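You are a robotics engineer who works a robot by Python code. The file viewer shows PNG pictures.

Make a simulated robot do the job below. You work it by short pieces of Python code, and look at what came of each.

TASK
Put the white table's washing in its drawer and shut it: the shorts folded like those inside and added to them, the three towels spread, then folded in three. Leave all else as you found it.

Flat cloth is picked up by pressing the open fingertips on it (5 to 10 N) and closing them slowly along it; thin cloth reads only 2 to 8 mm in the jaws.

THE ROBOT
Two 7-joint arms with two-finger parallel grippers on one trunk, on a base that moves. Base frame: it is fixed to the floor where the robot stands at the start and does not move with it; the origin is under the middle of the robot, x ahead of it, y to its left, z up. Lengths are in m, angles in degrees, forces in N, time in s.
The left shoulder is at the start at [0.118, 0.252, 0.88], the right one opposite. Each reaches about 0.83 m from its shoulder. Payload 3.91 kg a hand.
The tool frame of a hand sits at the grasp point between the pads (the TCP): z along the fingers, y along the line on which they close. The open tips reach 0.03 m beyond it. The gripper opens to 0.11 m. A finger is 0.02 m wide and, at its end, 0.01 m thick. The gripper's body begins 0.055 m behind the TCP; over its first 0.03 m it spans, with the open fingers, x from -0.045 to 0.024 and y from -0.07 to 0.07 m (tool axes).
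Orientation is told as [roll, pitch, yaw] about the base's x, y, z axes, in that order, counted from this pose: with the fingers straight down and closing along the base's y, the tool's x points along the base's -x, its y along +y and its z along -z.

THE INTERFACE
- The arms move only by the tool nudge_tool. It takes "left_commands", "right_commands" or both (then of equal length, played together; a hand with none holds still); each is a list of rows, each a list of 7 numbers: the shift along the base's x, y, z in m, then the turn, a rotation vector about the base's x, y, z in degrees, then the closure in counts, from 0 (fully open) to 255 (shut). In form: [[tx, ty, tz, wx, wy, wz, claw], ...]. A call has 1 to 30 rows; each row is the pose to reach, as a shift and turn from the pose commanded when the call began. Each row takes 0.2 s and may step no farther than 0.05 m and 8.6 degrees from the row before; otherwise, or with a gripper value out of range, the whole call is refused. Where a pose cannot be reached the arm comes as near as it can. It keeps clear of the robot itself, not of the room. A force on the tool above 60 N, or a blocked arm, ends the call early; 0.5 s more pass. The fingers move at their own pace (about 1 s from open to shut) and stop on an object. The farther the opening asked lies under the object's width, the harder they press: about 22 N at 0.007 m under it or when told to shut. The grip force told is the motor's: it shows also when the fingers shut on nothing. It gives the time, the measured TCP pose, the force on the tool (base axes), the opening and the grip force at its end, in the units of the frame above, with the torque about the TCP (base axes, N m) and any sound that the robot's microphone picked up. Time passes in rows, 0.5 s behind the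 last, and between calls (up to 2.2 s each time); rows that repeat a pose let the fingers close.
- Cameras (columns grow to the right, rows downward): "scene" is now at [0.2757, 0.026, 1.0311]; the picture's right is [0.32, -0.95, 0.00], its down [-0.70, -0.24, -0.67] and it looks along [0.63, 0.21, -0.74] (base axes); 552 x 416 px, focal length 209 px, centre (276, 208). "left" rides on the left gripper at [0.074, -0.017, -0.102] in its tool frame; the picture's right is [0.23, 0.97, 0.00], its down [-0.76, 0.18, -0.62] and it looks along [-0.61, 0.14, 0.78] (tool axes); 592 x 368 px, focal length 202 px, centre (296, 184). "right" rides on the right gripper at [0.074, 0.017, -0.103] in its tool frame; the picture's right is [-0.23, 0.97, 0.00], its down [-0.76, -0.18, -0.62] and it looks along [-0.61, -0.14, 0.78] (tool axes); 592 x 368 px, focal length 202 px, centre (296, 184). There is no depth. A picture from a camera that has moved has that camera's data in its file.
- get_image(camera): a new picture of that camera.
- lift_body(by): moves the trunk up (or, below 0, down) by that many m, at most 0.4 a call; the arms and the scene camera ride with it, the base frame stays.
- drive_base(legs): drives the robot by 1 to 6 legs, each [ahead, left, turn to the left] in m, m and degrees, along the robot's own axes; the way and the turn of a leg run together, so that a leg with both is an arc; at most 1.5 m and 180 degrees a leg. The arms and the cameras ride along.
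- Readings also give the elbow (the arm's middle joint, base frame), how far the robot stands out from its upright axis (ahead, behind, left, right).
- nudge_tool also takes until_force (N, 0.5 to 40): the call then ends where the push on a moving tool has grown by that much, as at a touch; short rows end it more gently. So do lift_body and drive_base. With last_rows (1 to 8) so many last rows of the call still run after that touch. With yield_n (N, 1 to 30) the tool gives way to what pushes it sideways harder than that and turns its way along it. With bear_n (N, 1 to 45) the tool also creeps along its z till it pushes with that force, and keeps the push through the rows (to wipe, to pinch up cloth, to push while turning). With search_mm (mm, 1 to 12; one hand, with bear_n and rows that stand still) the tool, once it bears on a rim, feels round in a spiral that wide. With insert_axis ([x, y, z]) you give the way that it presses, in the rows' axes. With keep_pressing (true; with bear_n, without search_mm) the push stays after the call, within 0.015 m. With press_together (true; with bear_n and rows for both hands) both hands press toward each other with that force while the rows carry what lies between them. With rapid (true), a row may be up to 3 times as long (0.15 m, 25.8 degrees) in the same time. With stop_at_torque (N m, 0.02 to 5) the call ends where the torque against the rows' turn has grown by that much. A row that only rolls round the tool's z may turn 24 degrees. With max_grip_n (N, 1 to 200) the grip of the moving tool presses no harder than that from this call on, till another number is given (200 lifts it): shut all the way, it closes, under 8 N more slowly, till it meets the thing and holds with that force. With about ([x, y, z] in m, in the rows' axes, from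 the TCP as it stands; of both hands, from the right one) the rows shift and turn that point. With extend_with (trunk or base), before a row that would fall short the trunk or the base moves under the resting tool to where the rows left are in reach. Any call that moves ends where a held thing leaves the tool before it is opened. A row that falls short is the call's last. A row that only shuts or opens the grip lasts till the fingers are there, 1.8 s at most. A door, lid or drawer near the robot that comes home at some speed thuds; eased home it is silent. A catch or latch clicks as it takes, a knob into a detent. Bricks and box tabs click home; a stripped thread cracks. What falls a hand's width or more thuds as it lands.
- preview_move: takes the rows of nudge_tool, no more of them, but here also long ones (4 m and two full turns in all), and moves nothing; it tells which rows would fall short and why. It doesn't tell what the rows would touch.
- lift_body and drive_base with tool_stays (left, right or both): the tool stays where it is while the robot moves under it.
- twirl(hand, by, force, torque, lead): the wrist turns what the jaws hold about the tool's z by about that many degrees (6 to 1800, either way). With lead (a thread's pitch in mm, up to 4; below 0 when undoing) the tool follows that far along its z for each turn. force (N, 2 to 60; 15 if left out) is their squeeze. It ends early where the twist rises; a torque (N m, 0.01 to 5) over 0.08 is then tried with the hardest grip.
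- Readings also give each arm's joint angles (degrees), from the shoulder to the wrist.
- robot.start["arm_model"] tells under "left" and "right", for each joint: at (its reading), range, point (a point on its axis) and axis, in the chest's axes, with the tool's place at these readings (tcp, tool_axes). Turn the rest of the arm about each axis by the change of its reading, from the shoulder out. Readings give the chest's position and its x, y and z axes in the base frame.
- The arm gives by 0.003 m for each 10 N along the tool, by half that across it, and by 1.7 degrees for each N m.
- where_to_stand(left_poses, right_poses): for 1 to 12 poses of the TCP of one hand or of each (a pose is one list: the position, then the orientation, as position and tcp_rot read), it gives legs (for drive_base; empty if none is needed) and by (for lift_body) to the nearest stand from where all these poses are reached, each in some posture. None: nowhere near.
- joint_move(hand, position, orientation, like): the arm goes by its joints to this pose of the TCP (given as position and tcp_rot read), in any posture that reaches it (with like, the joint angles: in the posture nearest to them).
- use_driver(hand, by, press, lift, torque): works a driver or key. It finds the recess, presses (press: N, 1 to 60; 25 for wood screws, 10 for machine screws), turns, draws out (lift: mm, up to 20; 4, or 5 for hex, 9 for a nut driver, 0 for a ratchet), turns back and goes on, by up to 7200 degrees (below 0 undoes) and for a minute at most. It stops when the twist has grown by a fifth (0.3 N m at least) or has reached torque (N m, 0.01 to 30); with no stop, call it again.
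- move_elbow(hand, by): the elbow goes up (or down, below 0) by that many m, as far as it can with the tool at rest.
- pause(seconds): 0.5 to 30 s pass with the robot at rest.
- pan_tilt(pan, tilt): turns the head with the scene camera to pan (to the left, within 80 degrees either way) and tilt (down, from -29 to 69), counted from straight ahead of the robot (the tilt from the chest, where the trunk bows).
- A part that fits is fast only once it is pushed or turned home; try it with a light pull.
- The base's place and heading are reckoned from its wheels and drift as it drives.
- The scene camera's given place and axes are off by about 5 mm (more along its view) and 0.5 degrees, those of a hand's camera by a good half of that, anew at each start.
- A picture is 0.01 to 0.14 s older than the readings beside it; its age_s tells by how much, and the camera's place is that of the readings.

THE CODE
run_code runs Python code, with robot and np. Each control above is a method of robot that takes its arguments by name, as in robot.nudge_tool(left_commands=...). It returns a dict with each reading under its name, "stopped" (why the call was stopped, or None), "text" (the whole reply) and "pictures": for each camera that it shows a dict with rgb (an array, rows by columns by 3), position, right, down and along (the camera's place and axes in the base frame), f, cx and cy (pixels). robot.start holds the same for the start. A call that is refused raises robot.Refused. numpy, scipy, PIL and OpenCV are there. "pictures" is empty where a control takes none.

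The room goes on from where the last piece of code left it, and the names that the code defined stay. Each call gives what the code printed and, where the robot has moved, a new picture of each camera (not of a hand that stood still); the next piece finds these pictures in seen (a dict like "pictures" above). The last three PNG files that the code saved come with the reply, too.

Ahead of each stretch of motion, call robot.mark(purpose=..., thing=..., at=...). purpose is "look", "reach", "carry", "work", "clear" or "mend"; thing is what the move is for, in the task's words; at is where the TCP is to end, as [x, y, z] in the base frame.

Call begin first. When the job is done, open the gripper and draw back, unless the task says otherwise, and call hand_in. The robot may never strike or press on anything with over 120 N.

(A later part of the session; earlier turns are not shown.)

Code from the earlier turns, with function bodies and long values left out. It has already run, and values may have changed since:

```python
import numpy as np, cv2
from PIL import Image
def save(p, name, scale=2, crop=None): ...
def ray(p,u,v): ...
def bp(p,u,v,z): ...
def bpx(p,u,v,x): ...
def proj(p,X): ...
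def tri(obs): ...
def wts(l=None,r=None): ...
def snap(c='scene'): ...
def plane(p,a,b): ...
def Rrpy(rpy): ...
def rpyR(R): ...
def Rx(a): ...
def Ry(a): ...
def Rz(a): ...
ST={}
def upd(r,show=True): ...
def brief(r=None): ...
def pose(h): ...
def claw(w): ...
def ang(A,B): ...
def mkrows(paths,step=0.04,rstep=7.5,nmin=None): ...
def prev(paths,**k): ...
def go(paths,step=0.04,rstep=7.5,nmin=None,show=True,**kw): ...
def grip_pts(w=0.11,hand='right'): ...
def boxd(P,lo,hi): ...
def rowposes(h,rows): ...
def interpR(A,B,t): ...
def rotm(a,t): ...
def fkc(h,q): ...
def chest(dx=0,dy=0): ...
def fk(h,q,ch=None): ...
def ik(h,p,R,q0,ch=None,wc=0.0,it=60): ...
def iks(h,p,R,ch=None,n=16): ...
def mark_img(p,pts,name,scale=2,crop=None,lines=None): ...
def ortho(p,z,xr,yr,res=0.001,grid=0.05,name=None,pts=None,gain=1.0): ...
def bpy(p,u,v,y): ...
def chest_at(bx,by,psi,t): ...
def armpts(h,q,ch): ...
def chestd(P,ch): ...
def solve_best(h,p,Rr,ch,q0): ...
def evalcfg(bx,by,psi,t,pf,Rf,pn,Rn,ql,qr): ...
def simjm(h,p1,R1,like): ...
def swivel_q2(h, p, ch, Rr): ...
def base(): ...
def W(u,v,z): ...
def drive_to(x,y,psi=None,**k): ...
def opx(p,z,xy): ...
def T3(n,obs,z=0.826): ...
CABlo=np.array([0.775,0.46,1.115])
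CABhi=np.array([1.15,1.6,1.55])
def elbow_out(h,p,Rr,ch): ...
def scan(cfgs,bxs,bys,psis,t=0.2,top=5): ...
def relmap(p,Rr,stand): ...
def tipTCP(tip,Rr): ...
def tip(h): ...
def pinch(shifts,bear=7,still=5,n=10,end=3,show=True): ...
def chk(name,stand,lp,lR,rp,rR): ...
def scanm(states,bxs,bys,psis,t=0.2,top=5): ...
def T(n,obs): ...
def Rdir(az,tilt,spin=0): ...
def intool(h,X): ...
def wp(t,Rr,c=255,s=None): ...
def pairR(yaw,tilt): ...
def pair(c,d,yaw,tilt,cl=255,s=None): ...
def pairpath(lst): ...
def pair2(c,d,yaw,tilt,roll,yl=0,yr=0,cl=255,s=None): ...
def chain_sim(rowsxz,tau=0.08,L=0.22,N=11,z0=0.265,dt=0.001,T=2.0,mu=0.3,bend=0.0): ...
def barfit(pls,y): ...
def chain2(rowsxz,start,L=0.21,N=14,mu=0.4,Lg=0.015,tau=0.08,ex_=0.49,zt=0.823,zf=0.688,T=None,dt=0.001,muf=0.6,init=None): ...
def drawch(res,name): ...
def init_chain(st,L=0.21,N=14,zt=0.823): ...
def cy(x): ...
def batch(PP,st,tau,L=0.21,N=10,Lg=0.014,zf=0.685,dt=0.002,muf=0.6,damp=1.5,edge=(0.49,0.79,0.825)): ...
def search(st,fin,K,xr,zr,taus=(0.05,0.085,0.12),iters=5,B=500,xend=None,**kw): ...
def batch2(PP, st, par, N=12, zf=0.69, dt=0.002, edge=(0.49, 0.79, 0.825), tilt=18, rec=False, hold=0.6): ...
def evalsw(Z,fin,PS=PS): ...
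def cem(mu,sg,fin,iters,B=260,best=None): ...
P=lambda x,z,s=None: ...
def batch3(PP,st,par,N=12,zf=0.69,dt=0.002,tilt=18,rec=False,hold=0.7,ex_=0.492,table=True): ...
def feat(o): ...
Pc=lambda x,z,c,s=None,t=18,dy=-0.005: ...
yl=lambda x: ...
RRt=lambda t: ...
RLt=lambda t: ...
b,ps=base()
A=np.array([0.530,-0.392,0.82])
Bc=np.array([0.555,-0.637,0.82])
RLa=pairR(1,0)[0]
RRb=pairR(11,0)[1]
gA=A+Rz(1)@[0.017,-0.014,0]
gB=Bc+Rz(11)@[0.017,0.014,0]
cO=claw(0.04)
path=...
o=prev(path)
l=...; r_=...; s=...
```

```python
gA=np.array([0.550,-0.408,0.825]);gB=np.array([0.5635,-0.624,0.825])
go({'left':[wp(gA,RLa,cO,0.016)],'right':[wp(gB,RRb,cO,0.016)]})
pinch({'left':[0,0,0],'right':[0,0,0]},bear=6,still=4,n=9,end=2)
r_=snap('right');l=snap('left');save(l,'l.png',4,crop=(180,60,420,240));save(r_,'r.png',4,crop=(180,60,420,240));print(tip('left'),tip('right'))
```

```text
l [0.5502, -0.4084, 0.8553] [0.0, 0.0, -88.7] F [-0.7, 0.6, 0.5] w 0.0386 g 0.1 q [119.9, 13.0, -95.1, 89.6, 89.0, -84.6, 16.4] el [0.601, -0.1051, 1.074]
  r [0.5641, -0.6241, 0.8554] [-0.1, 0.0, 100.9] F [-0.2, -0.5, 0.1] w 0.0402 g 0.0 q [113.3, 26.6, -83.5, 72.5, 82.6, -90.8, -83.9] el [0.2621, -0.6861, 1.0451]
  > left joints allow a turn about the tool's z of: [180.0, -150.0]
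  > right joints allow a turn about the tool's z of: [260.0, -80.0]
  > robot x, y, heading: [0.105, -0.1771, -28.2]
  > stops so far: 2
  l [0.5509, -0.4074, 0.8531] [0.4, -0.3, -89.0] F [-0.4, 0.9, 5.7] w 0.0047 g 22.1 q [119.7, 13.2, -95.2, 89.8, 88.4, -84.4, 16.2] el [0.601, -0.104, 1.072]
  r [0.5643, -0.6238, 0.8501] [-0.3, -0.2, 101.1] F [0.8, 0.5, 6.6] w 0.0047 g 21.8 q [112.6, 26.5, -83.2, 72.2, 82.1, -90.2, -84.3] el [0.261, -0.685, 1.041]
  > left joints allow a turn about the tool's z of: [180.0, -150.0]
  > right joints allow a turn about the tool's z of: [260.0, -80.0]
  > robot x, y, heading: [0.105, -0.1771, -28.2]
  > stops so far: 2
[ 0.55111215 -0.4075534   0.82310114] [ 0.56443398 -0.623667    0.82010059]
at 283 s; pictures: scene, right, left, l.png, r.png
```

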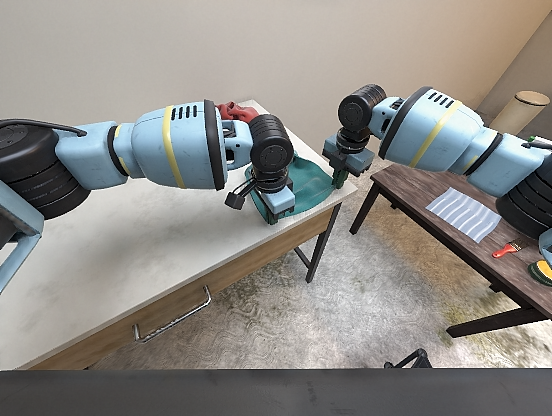

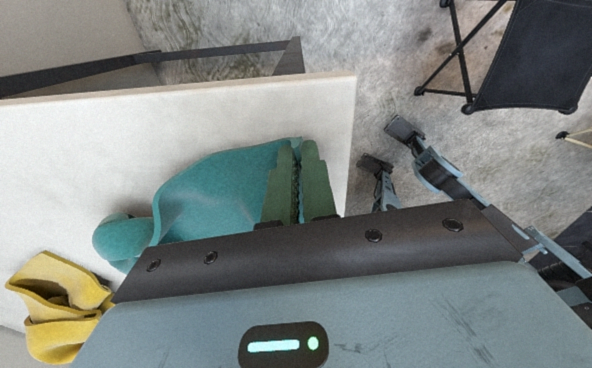

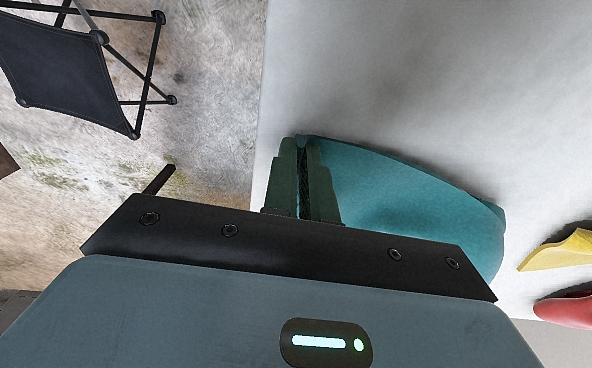

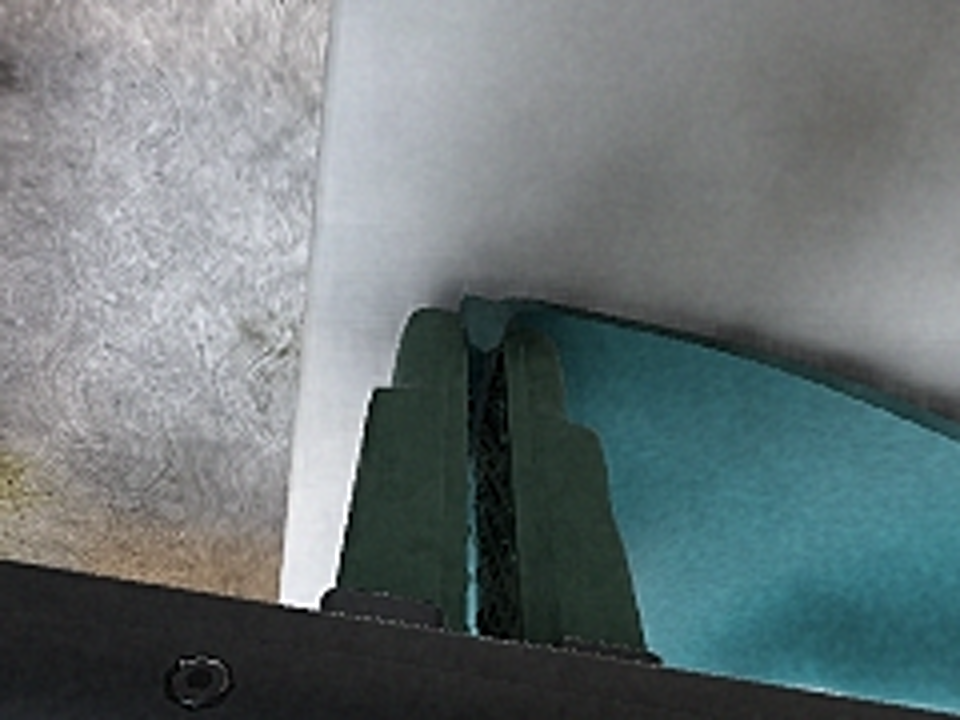

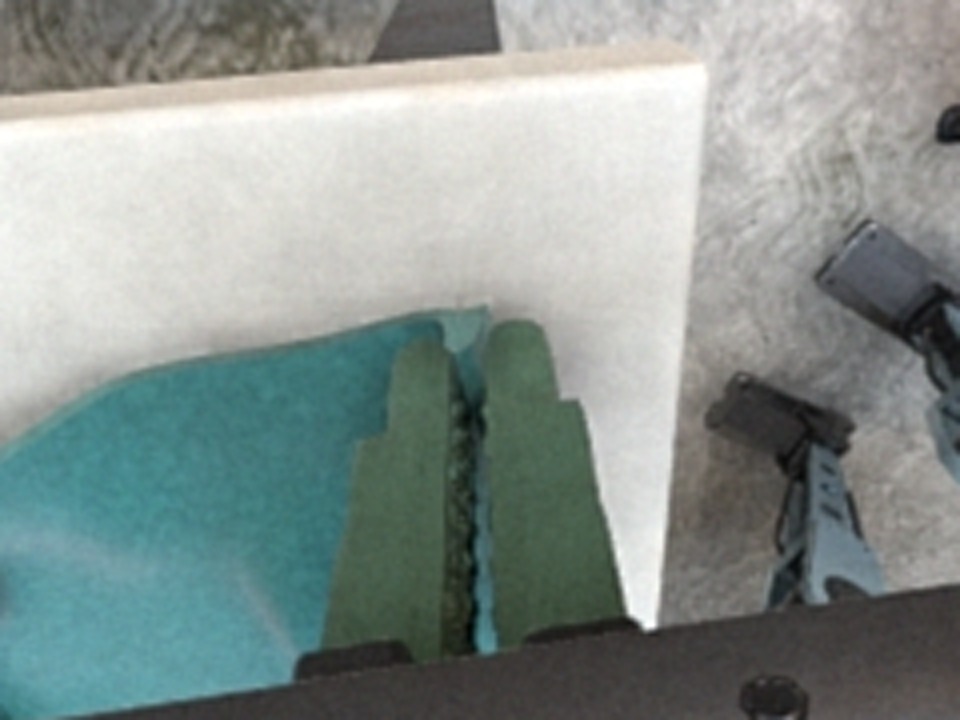

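```python
dT=float(np.linalg.norm((tip('left')-tip('right'))[:2]));print(dT)
c0=(tip('left')+tip('right'))/2
robot.mark(purpose='carry',thing='the teal towel, lifted to hang free',at=list(map(float,W(0.53,-0.108,1.21))))
path=pairpath([pair(c0+[0.005,0,0.03],dT,3.5,0,255,0.015),pair([0.60,-0.49,0.99],dT,-5,12,255,0.04),pair([0.60,-0.46,1.12],dT,-18,26,255,0.04),pair(W(0.55,0,1.19),dT,-28.2,35,255,0.03)])
o=prev(path)
if 'every row' in o['text']:
    go(path)
    s=snap('scene');r_=snap('right');l=snap('left')
    save(s,'s.png',2);save(l,'l.png',2);save(r_,'r.png',2);print(tip('left'),tip('right'))
```

```text
0.2165238115355924
rows 14
every row is in reach
  l [0.6249, -0.3337, 1.2121] [34.6, 0.1, -117.8] F [-0.5, 0.5, 0.1] w 0.0043 g 22.4 q [152.6, 27.0, -80.1, 95.1, 88.0, -99.2, -21.8] el [0.577, -0.003, 1.25]
  r [0.5226, -0.5246, 1.2112] [-34.7, 0.0, 61.5] F [-0.2, -0.4, -0.6] w 0.0043 g 22.2 q [147.2, 26.1, -73.1, 95.3, 83.5, -103.8, -22.7] el [0.2331, -0.668, 1.229]
  > left joints allow a turn about the tool's z of: [150.0, -190.0]
  > right joints allow a turn about the tool's z of: [190.0, -150.0]
  > robot x, y, heading: [0.105, -0.1771, -28.2]
  > stops so far: 2
[ 0.63998921 -0.34160692  1.18740595] [ 0.53760878 -0.5327491   1.18653568]
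at 288 s; pictures: scene, right, left, s.png, l.png, r.png
```

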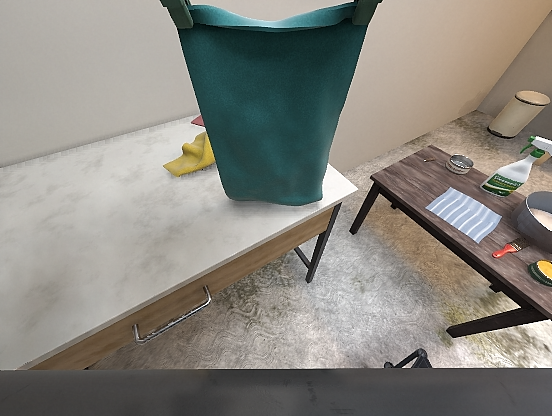

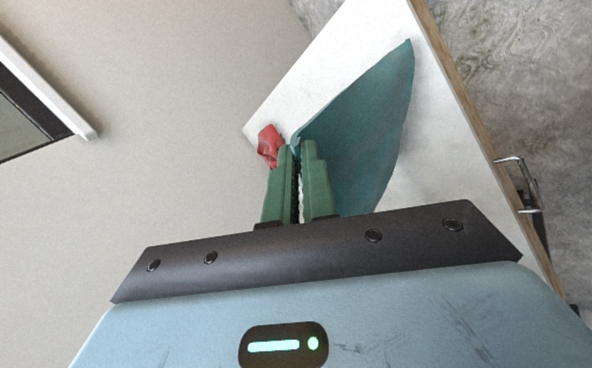

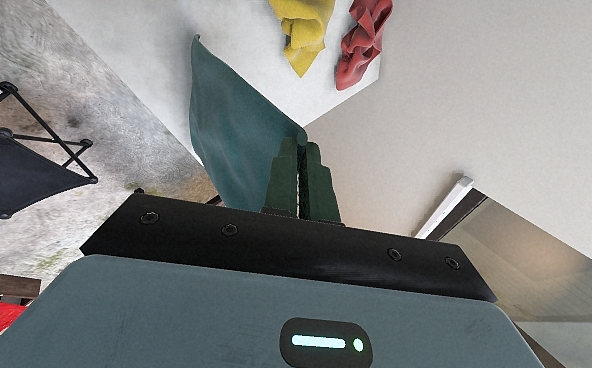

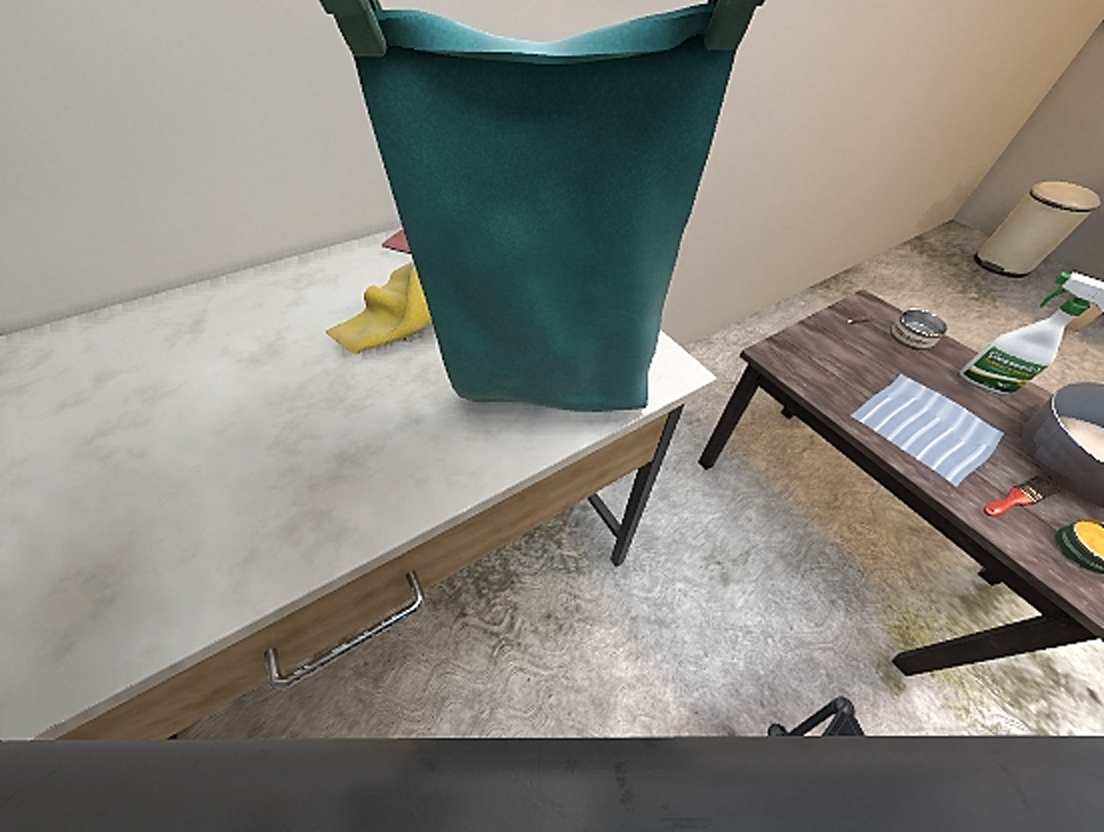

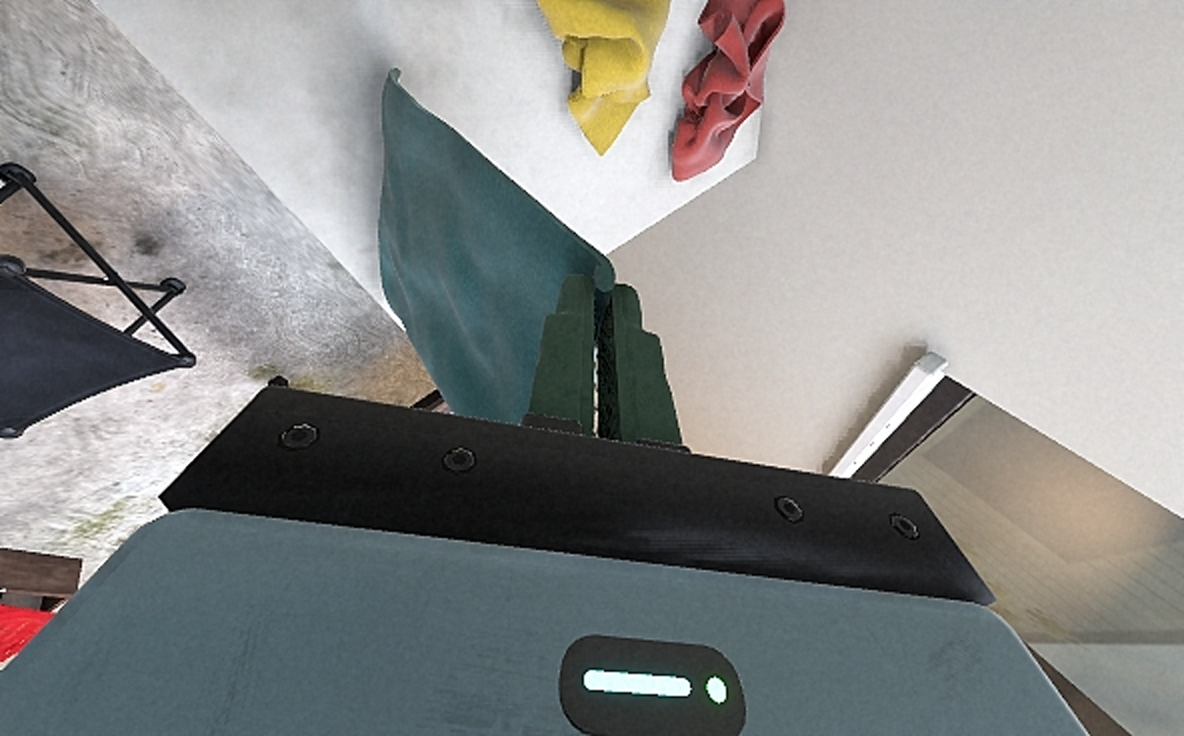

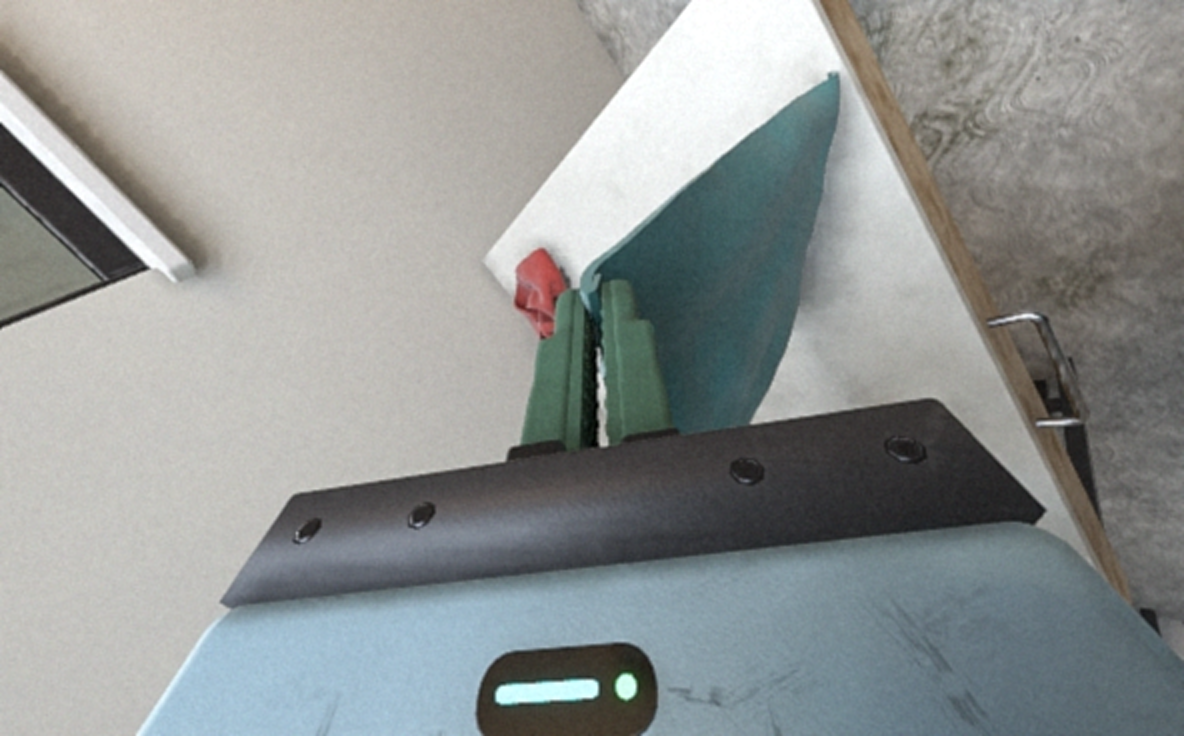

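```python
T('bl',[(s,230,198.5),(l,197,35)]);T('br',[(s,323,203),(r_,417,37)])
save(s,'s.png',6,crop=(200,160,350,230));save(l,'l.png',8,crop=(160,10,260,90));save(r_,'r.png',8,crop=(360,10,460,90))
```

```text
bl [ 0.6719 -0.3401  0.8114] [[0.0, -0.0], [0.0, 0.0]]
br [ 0.5234 -0.5368  0.8366] [[0.3, 0.1], [-0.3, 0.5]]
at 288 s; pictures: s.png, l.png, r.png
```

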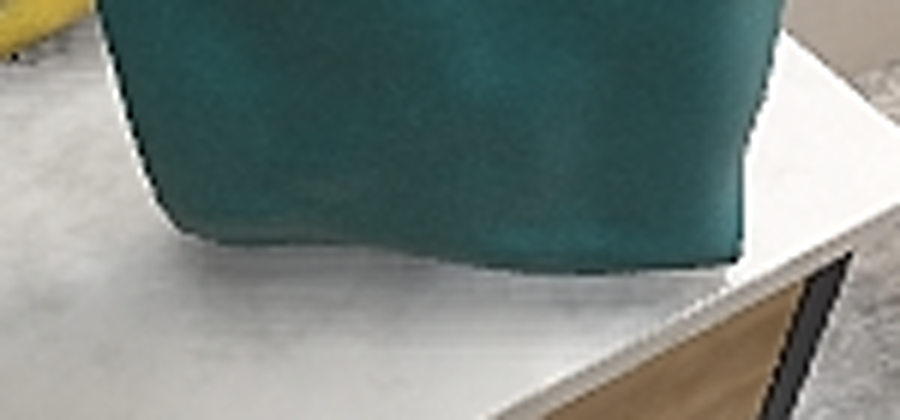

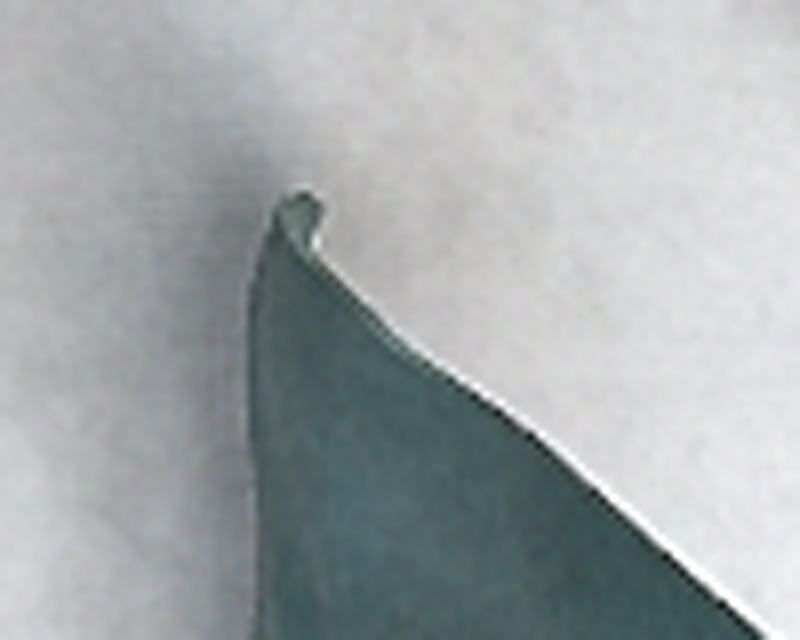

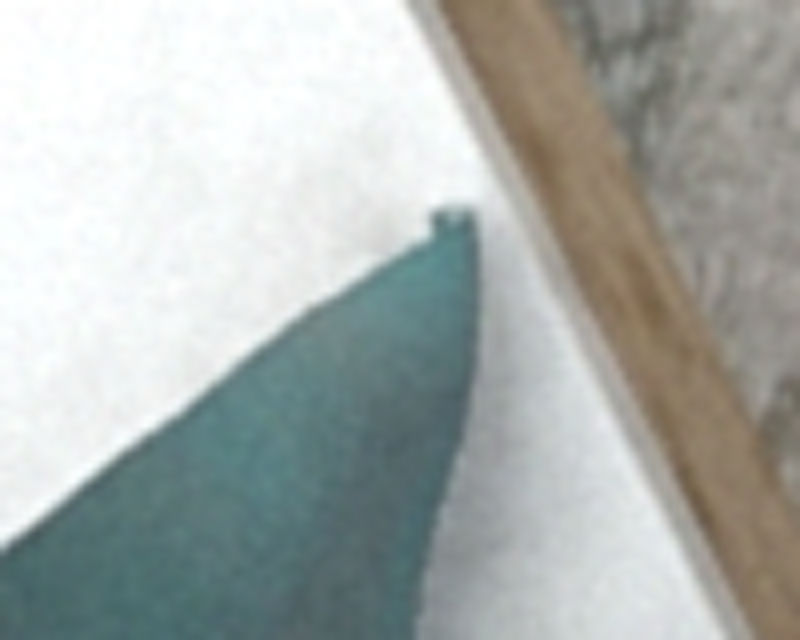

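```python
robot.mark(purpose='carry',thing='the teal towel, to the free left of the table',at=[0.76,0.055,1.245])
go(pairpath([pair(W(0.58,0,1.225),dT,base()[1],42,255,0.025)]),show=False)
drive_to(0.18,0.125,3)
s=snap('scene');r_=snap('right');l=snap('left')
save(s,'s.png',2);save(l,'l.png',2);save(r_,'r.png',2);print(tip('left'),tip('right'))
```

```text
l [0.7374, 0.2668, 1.2468] [41.9, 0.2, -86.8] F [-0.5, 0.1, 0.2] w 0.0043 g 22.5 q [154.0, 25.6, -79.9, 90.4, 81.9, -96.4, -26.3] el [0.4951, 0.5159, 1.258]
  r [0.7511, 0.0509, 1.247] [-42.0, 0.0, 93.3] F [0.2, -0.8, -0.9] w 0.0043 g 21.5 q [149.2, 24.4, -73.2, 90.0, 77.3, -100.7, -27.6] el [0.5491, -0.2151, 1.24]
  > robot x, y, heading: [0.1786, 0.1297, 3.2]
  > stops so far: 2
[0.75739939 0.2679962  1.22447079] [0.77114063 0.05205554 1.22470566]
at 293 s; pictures: scene, right, left, s.png, l.png, r.png
```

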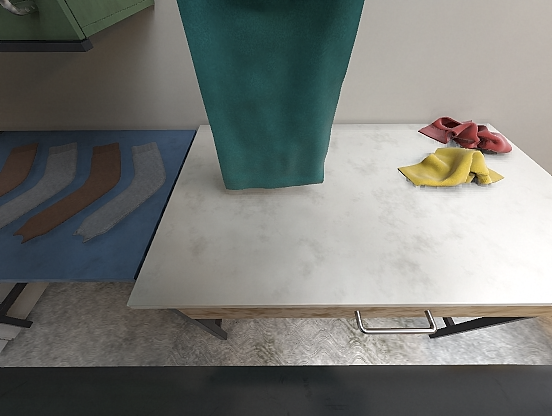

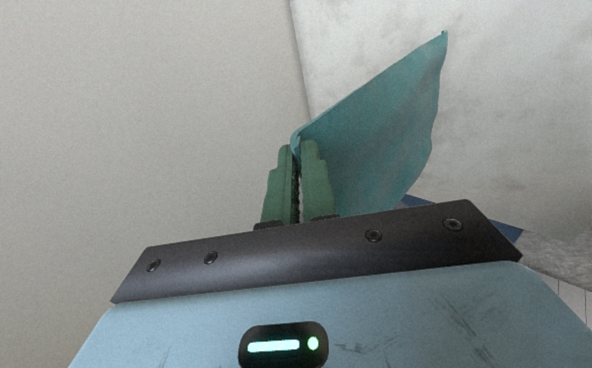

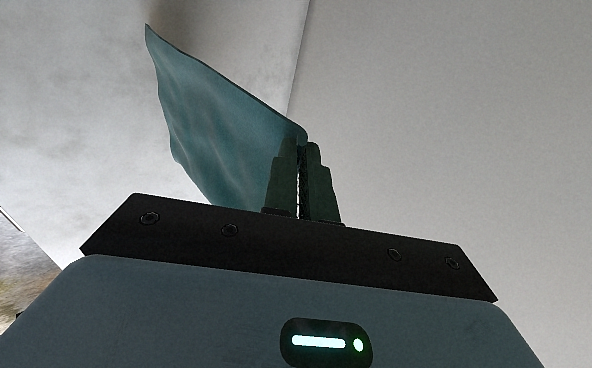

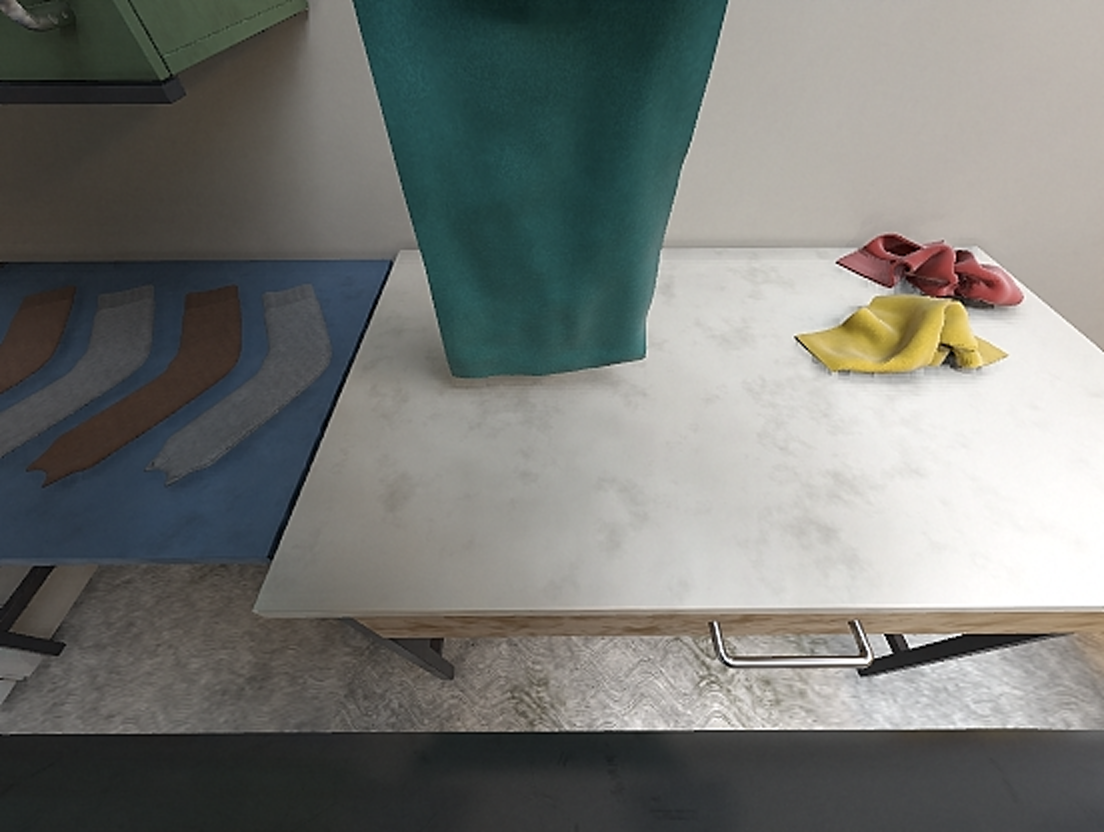

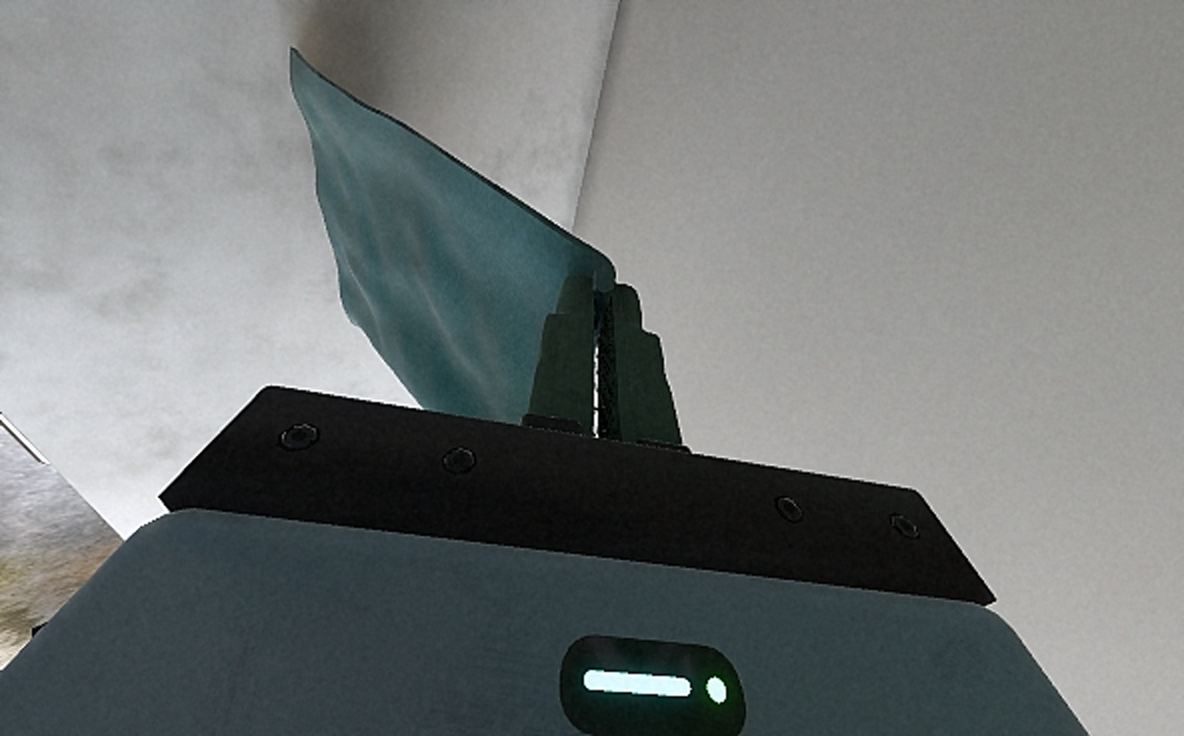

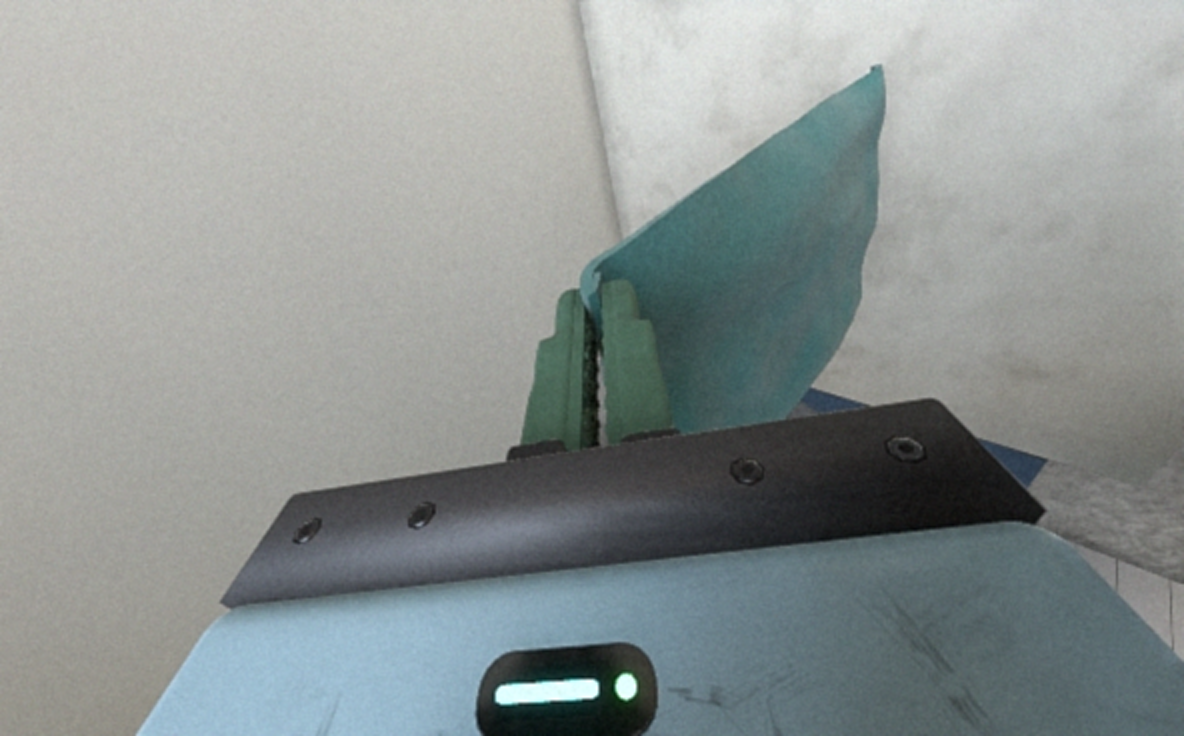

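```python
T('bl',[(s,226,188),(l,146,23.5)]);T('br',[(s,323,179),(r_,440,33)])
print([np.round(bp(s,u,v,0.818),3) for u,v in[(127,304.5),(276,303.5),(500,303),(200,125)]])
print('cab',np.round(bp(s,87,51,1.115),3),np.round(bp(s,92,45,1.115),3))
def laypath(yc,yaw,d,xn,Lh=0.365,x0=None,zt=0.822):
    # yc: centre line's y at x=0.7; xn: x of the pinch at the end
    Y=lambda x:yc+(x-0.7)*np.tan(np.radians(yaw))
    xe=xn+Lh+0.065
    pts=[(xe-0.02,Lh+0.036,54,0.04),(xe,Lh+0.018,55,0.012),(xe-0.012,Lh-0.002,54,0.012),(xe-0.065,Lh-0.022,50,0.02),(xe-0.145,Lh-0.077,42,0.035),(xe-0.235,Lh-0.157,32,0.04),(xn+0.105,0.118,20,0.04),(xn+0.035,0.043,8,0.035),(xn,0.006,0,0.018)]
    return pairpath([pair([x,Y(x),zt+h],d,yaw,t,255,st) for x,h,t,st in pts])
path=laypath(0.152,3.0,dT,0.535)
o=prev(path)
ch=chest_at(*ST['robot x, y, heading'],0.2)
for (p,Rr,_,_) in path['left'][:3]:
    Pp=elbow_out('left',p,Rr,ch);print(round(boxd(Pp,CABlo,CABhi),3),end=' ')
print(CABlo,CABhi)
```

```text
bl [0.7553 0.289  0.8508] [[0.0, 0.0], [0.0, -0.0]]
br [0.773  0.0428 0.8774] [[0.5, 0.3], [-0.8, 1.1]]
[array([0.476, 0.428, 0.818]), array([0.493, 0.146, 0.818]), array([ 0.517, -0.28 ,  0.818]), array([1.1  , 0.463, 0.818])]
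cab [0.845 0.52  1.115] [0.881 0.532 1.115]
rows 29
every row is in reach
0.167 0.16 0.158 [0.775 0.46  1.115] [1.15 1.6  1.55]
at 296 s; pictures: scene
```

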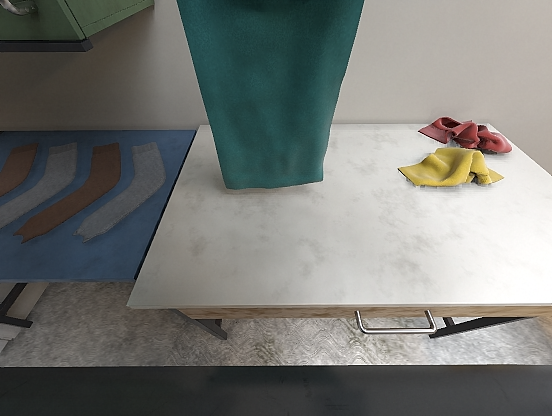

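```python
path=laypath(0.152,3.0,dT,0.541,Lh=0.37)
o=prev(path)
if 'every row' in o['text']:
    robot.mark(purpose='work',thing='the teal towel, spread flat',at=[0.535,0.252,0.858])
    go(path)
    s=snap('scene');r_=snap('right');l=snap('left')
    ortho(s,0.82,(0.45,1.05),(-0.1,0.4),res=0.0006,name='s.png');save(l,'l.png',2);save(r_,'r.png',2);print(tip('left'),tip('right'))
```

```text
rows 29
every row is in reach
  l [0.536, 0.2528, 0.8575] [-0.1, -0.2, -86.9] F [-0.7, 0.0, 0.1] w 0.0043 g 22.3 q [118.4, 33.9, -95.1, 130.3, 84.4, -86.2, 6.7] el [0.526, 0.5609, 1.0701]
  r [0.5462, 0.0364, 0.8581] [-0.2, 0.2, 92.9] F [-0.3, -0.4, -0.1] w 0.0043 g 21.7 q [111.9, 35.3, -88.4, 131.4, 82.0, -92.4, 6.0] el [0.564, -0.271, 1.0409]
  > left joints allow a turn about the tool's z of: [180.0, -160.0]
  > right joints allow a turn about the tool's z of: [170.0, -180.0]
  > robot x, y, heading: [0.1786, 0.13, 3.2]
  > stops so far: 2
[0.53595338 0.2526926  0.82750023] [0.54630988 0.03630071 0.82810037]
at 302 s; pictures: scene, right, left, s.png, l.png, r.png
```

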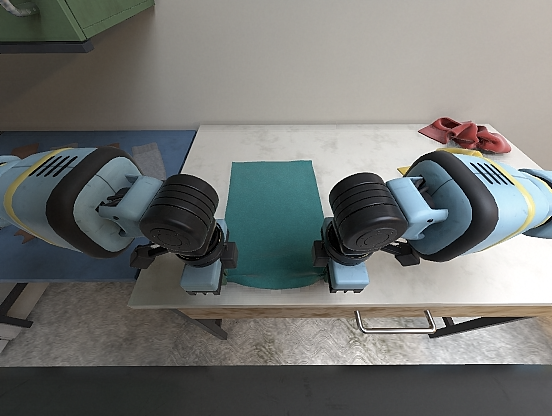

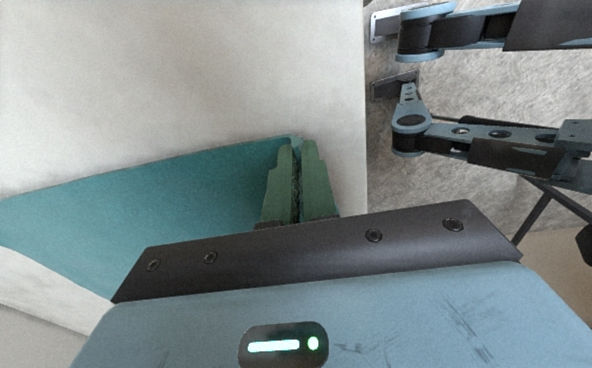

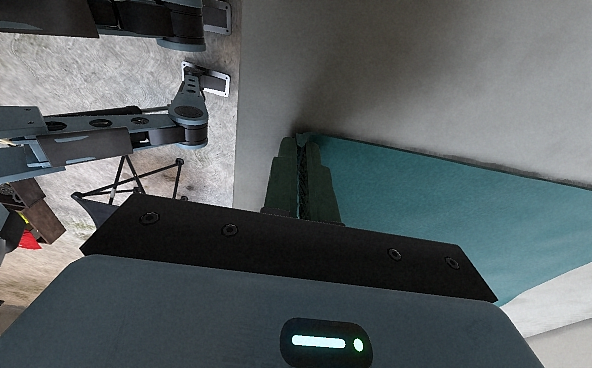

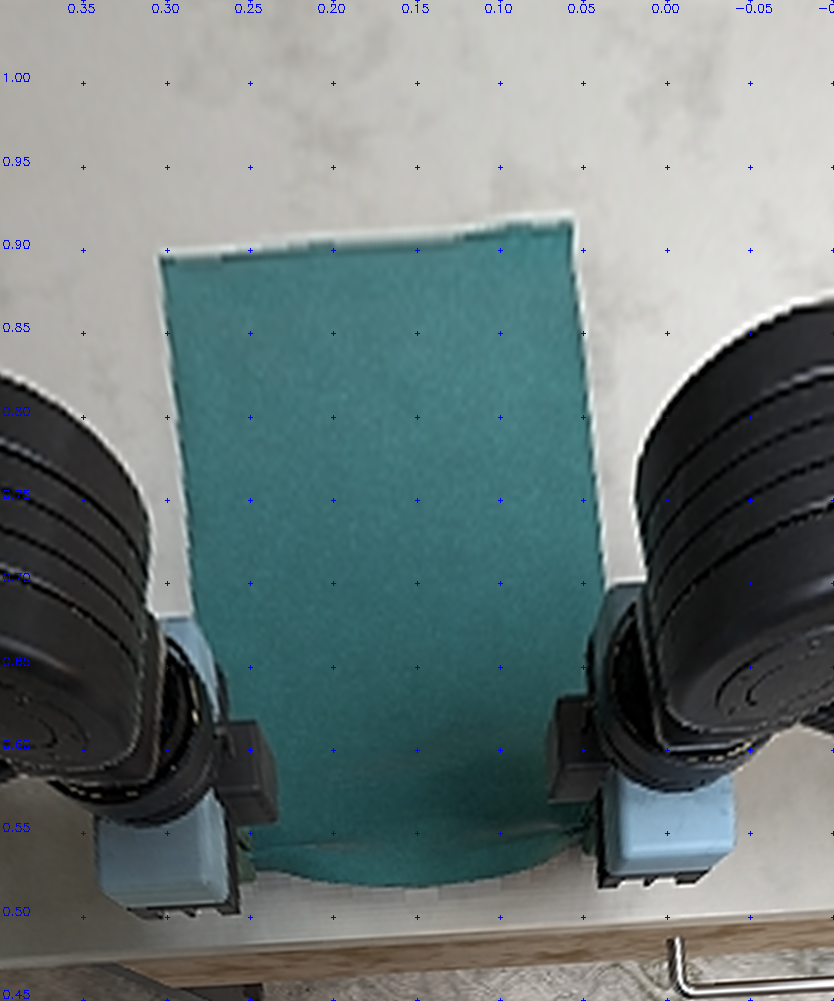

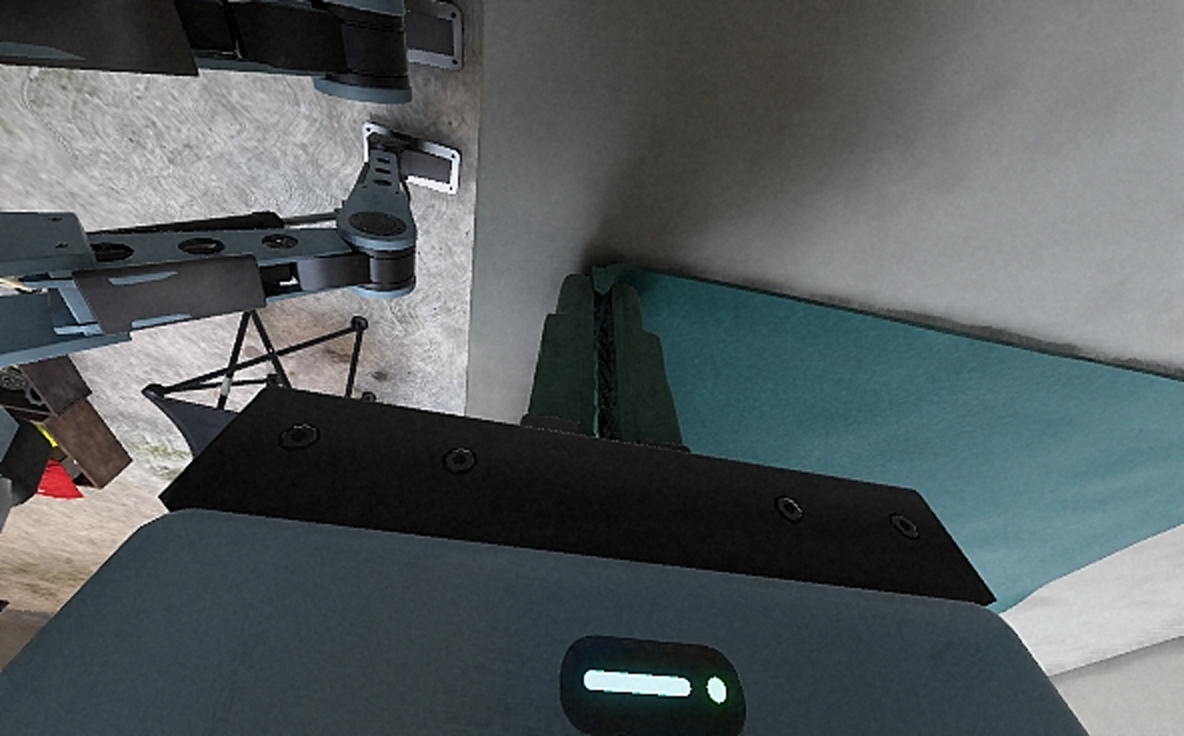

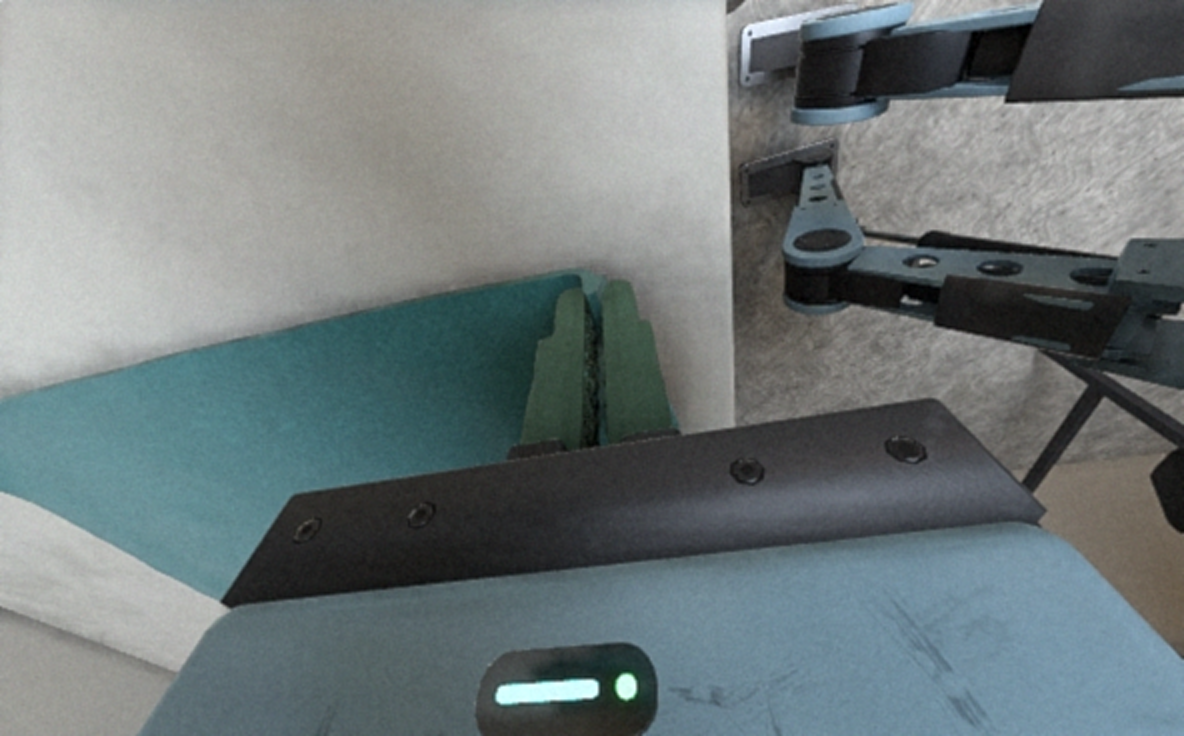

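```python
def release_near(yaw,up=0.10,w=0.04,back=0.016,out=0.04,fwd=0.05):
    e=Rz(yaw)@np.array([1.,0,0]);n=Rz(yaw)@np.array([0,1.,0]);path={}
    for h,sg in(('left',1),('right',-1)):
        t=tip(h);Rr=pose(h)[1];c=claw(w)
        path[h]=[wp(t-e*back*0.6,Rr,claw(w*0.65),0.004),wp(t-e*back,Rr,c,0.004),wp(t-e*back+[0,0,0.004],Rr,c,0.01),wp(t-e*back+[0,0,0.035],Rr,c,0.02),wp(t+e*fwd+n*sg*out+[0,0,up],Rr,c,0.04)]
    return path
path=release_near(3,up=0.12,out=0.07,fwd=0.06)
o=prev(path)
robot.mark(purpose='clear',thing='the teal towel',at=list(map(float,path['left'][-1][0])))
go(path)
s=snap('scene');r_=snap('right');l=snap('left')
ortho(s,0.82,(0.45,1.05),(-0.1,0.4),res=0.0006,name='s.png');save(l,'l.png',2);save(r_,'r.png',2)
```

```text
rows 12
every row is in reach
  l [0.592, 0.3259, 0.9777] [-0.2, -0.3, -86.8] F [-0.7, 0.1, 0.1] w 0.0406 g 0.0 q [129.8, 45.0, -84.5, 121.7, 101.9, -96.4, -12.2] el [0.4841, 0.6122, 1.126]
  r [0.6098, -0.0302, 0.9789] [-0.1, 0.1, 93.0] F [-0.3, -0.5, 0.0] w 0.0406 g 0.0 q [123.2, 45.6, -76.5, 122.5, 99.5, -101.9, -11.9] el [0.5338, -0.322, 1.1011]
  > left joints allow a turn about the tool's z of: [160.0, -190.0]
  > right joints allow a turn about the tool's z of: [180.0, -160.0]
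  > robot x, y, heading: [0.1786, 0.13, 3.2]
  > stops so far: 2
at 305 s; pictures: scene, right, left, s.png, l.png, r.png
```

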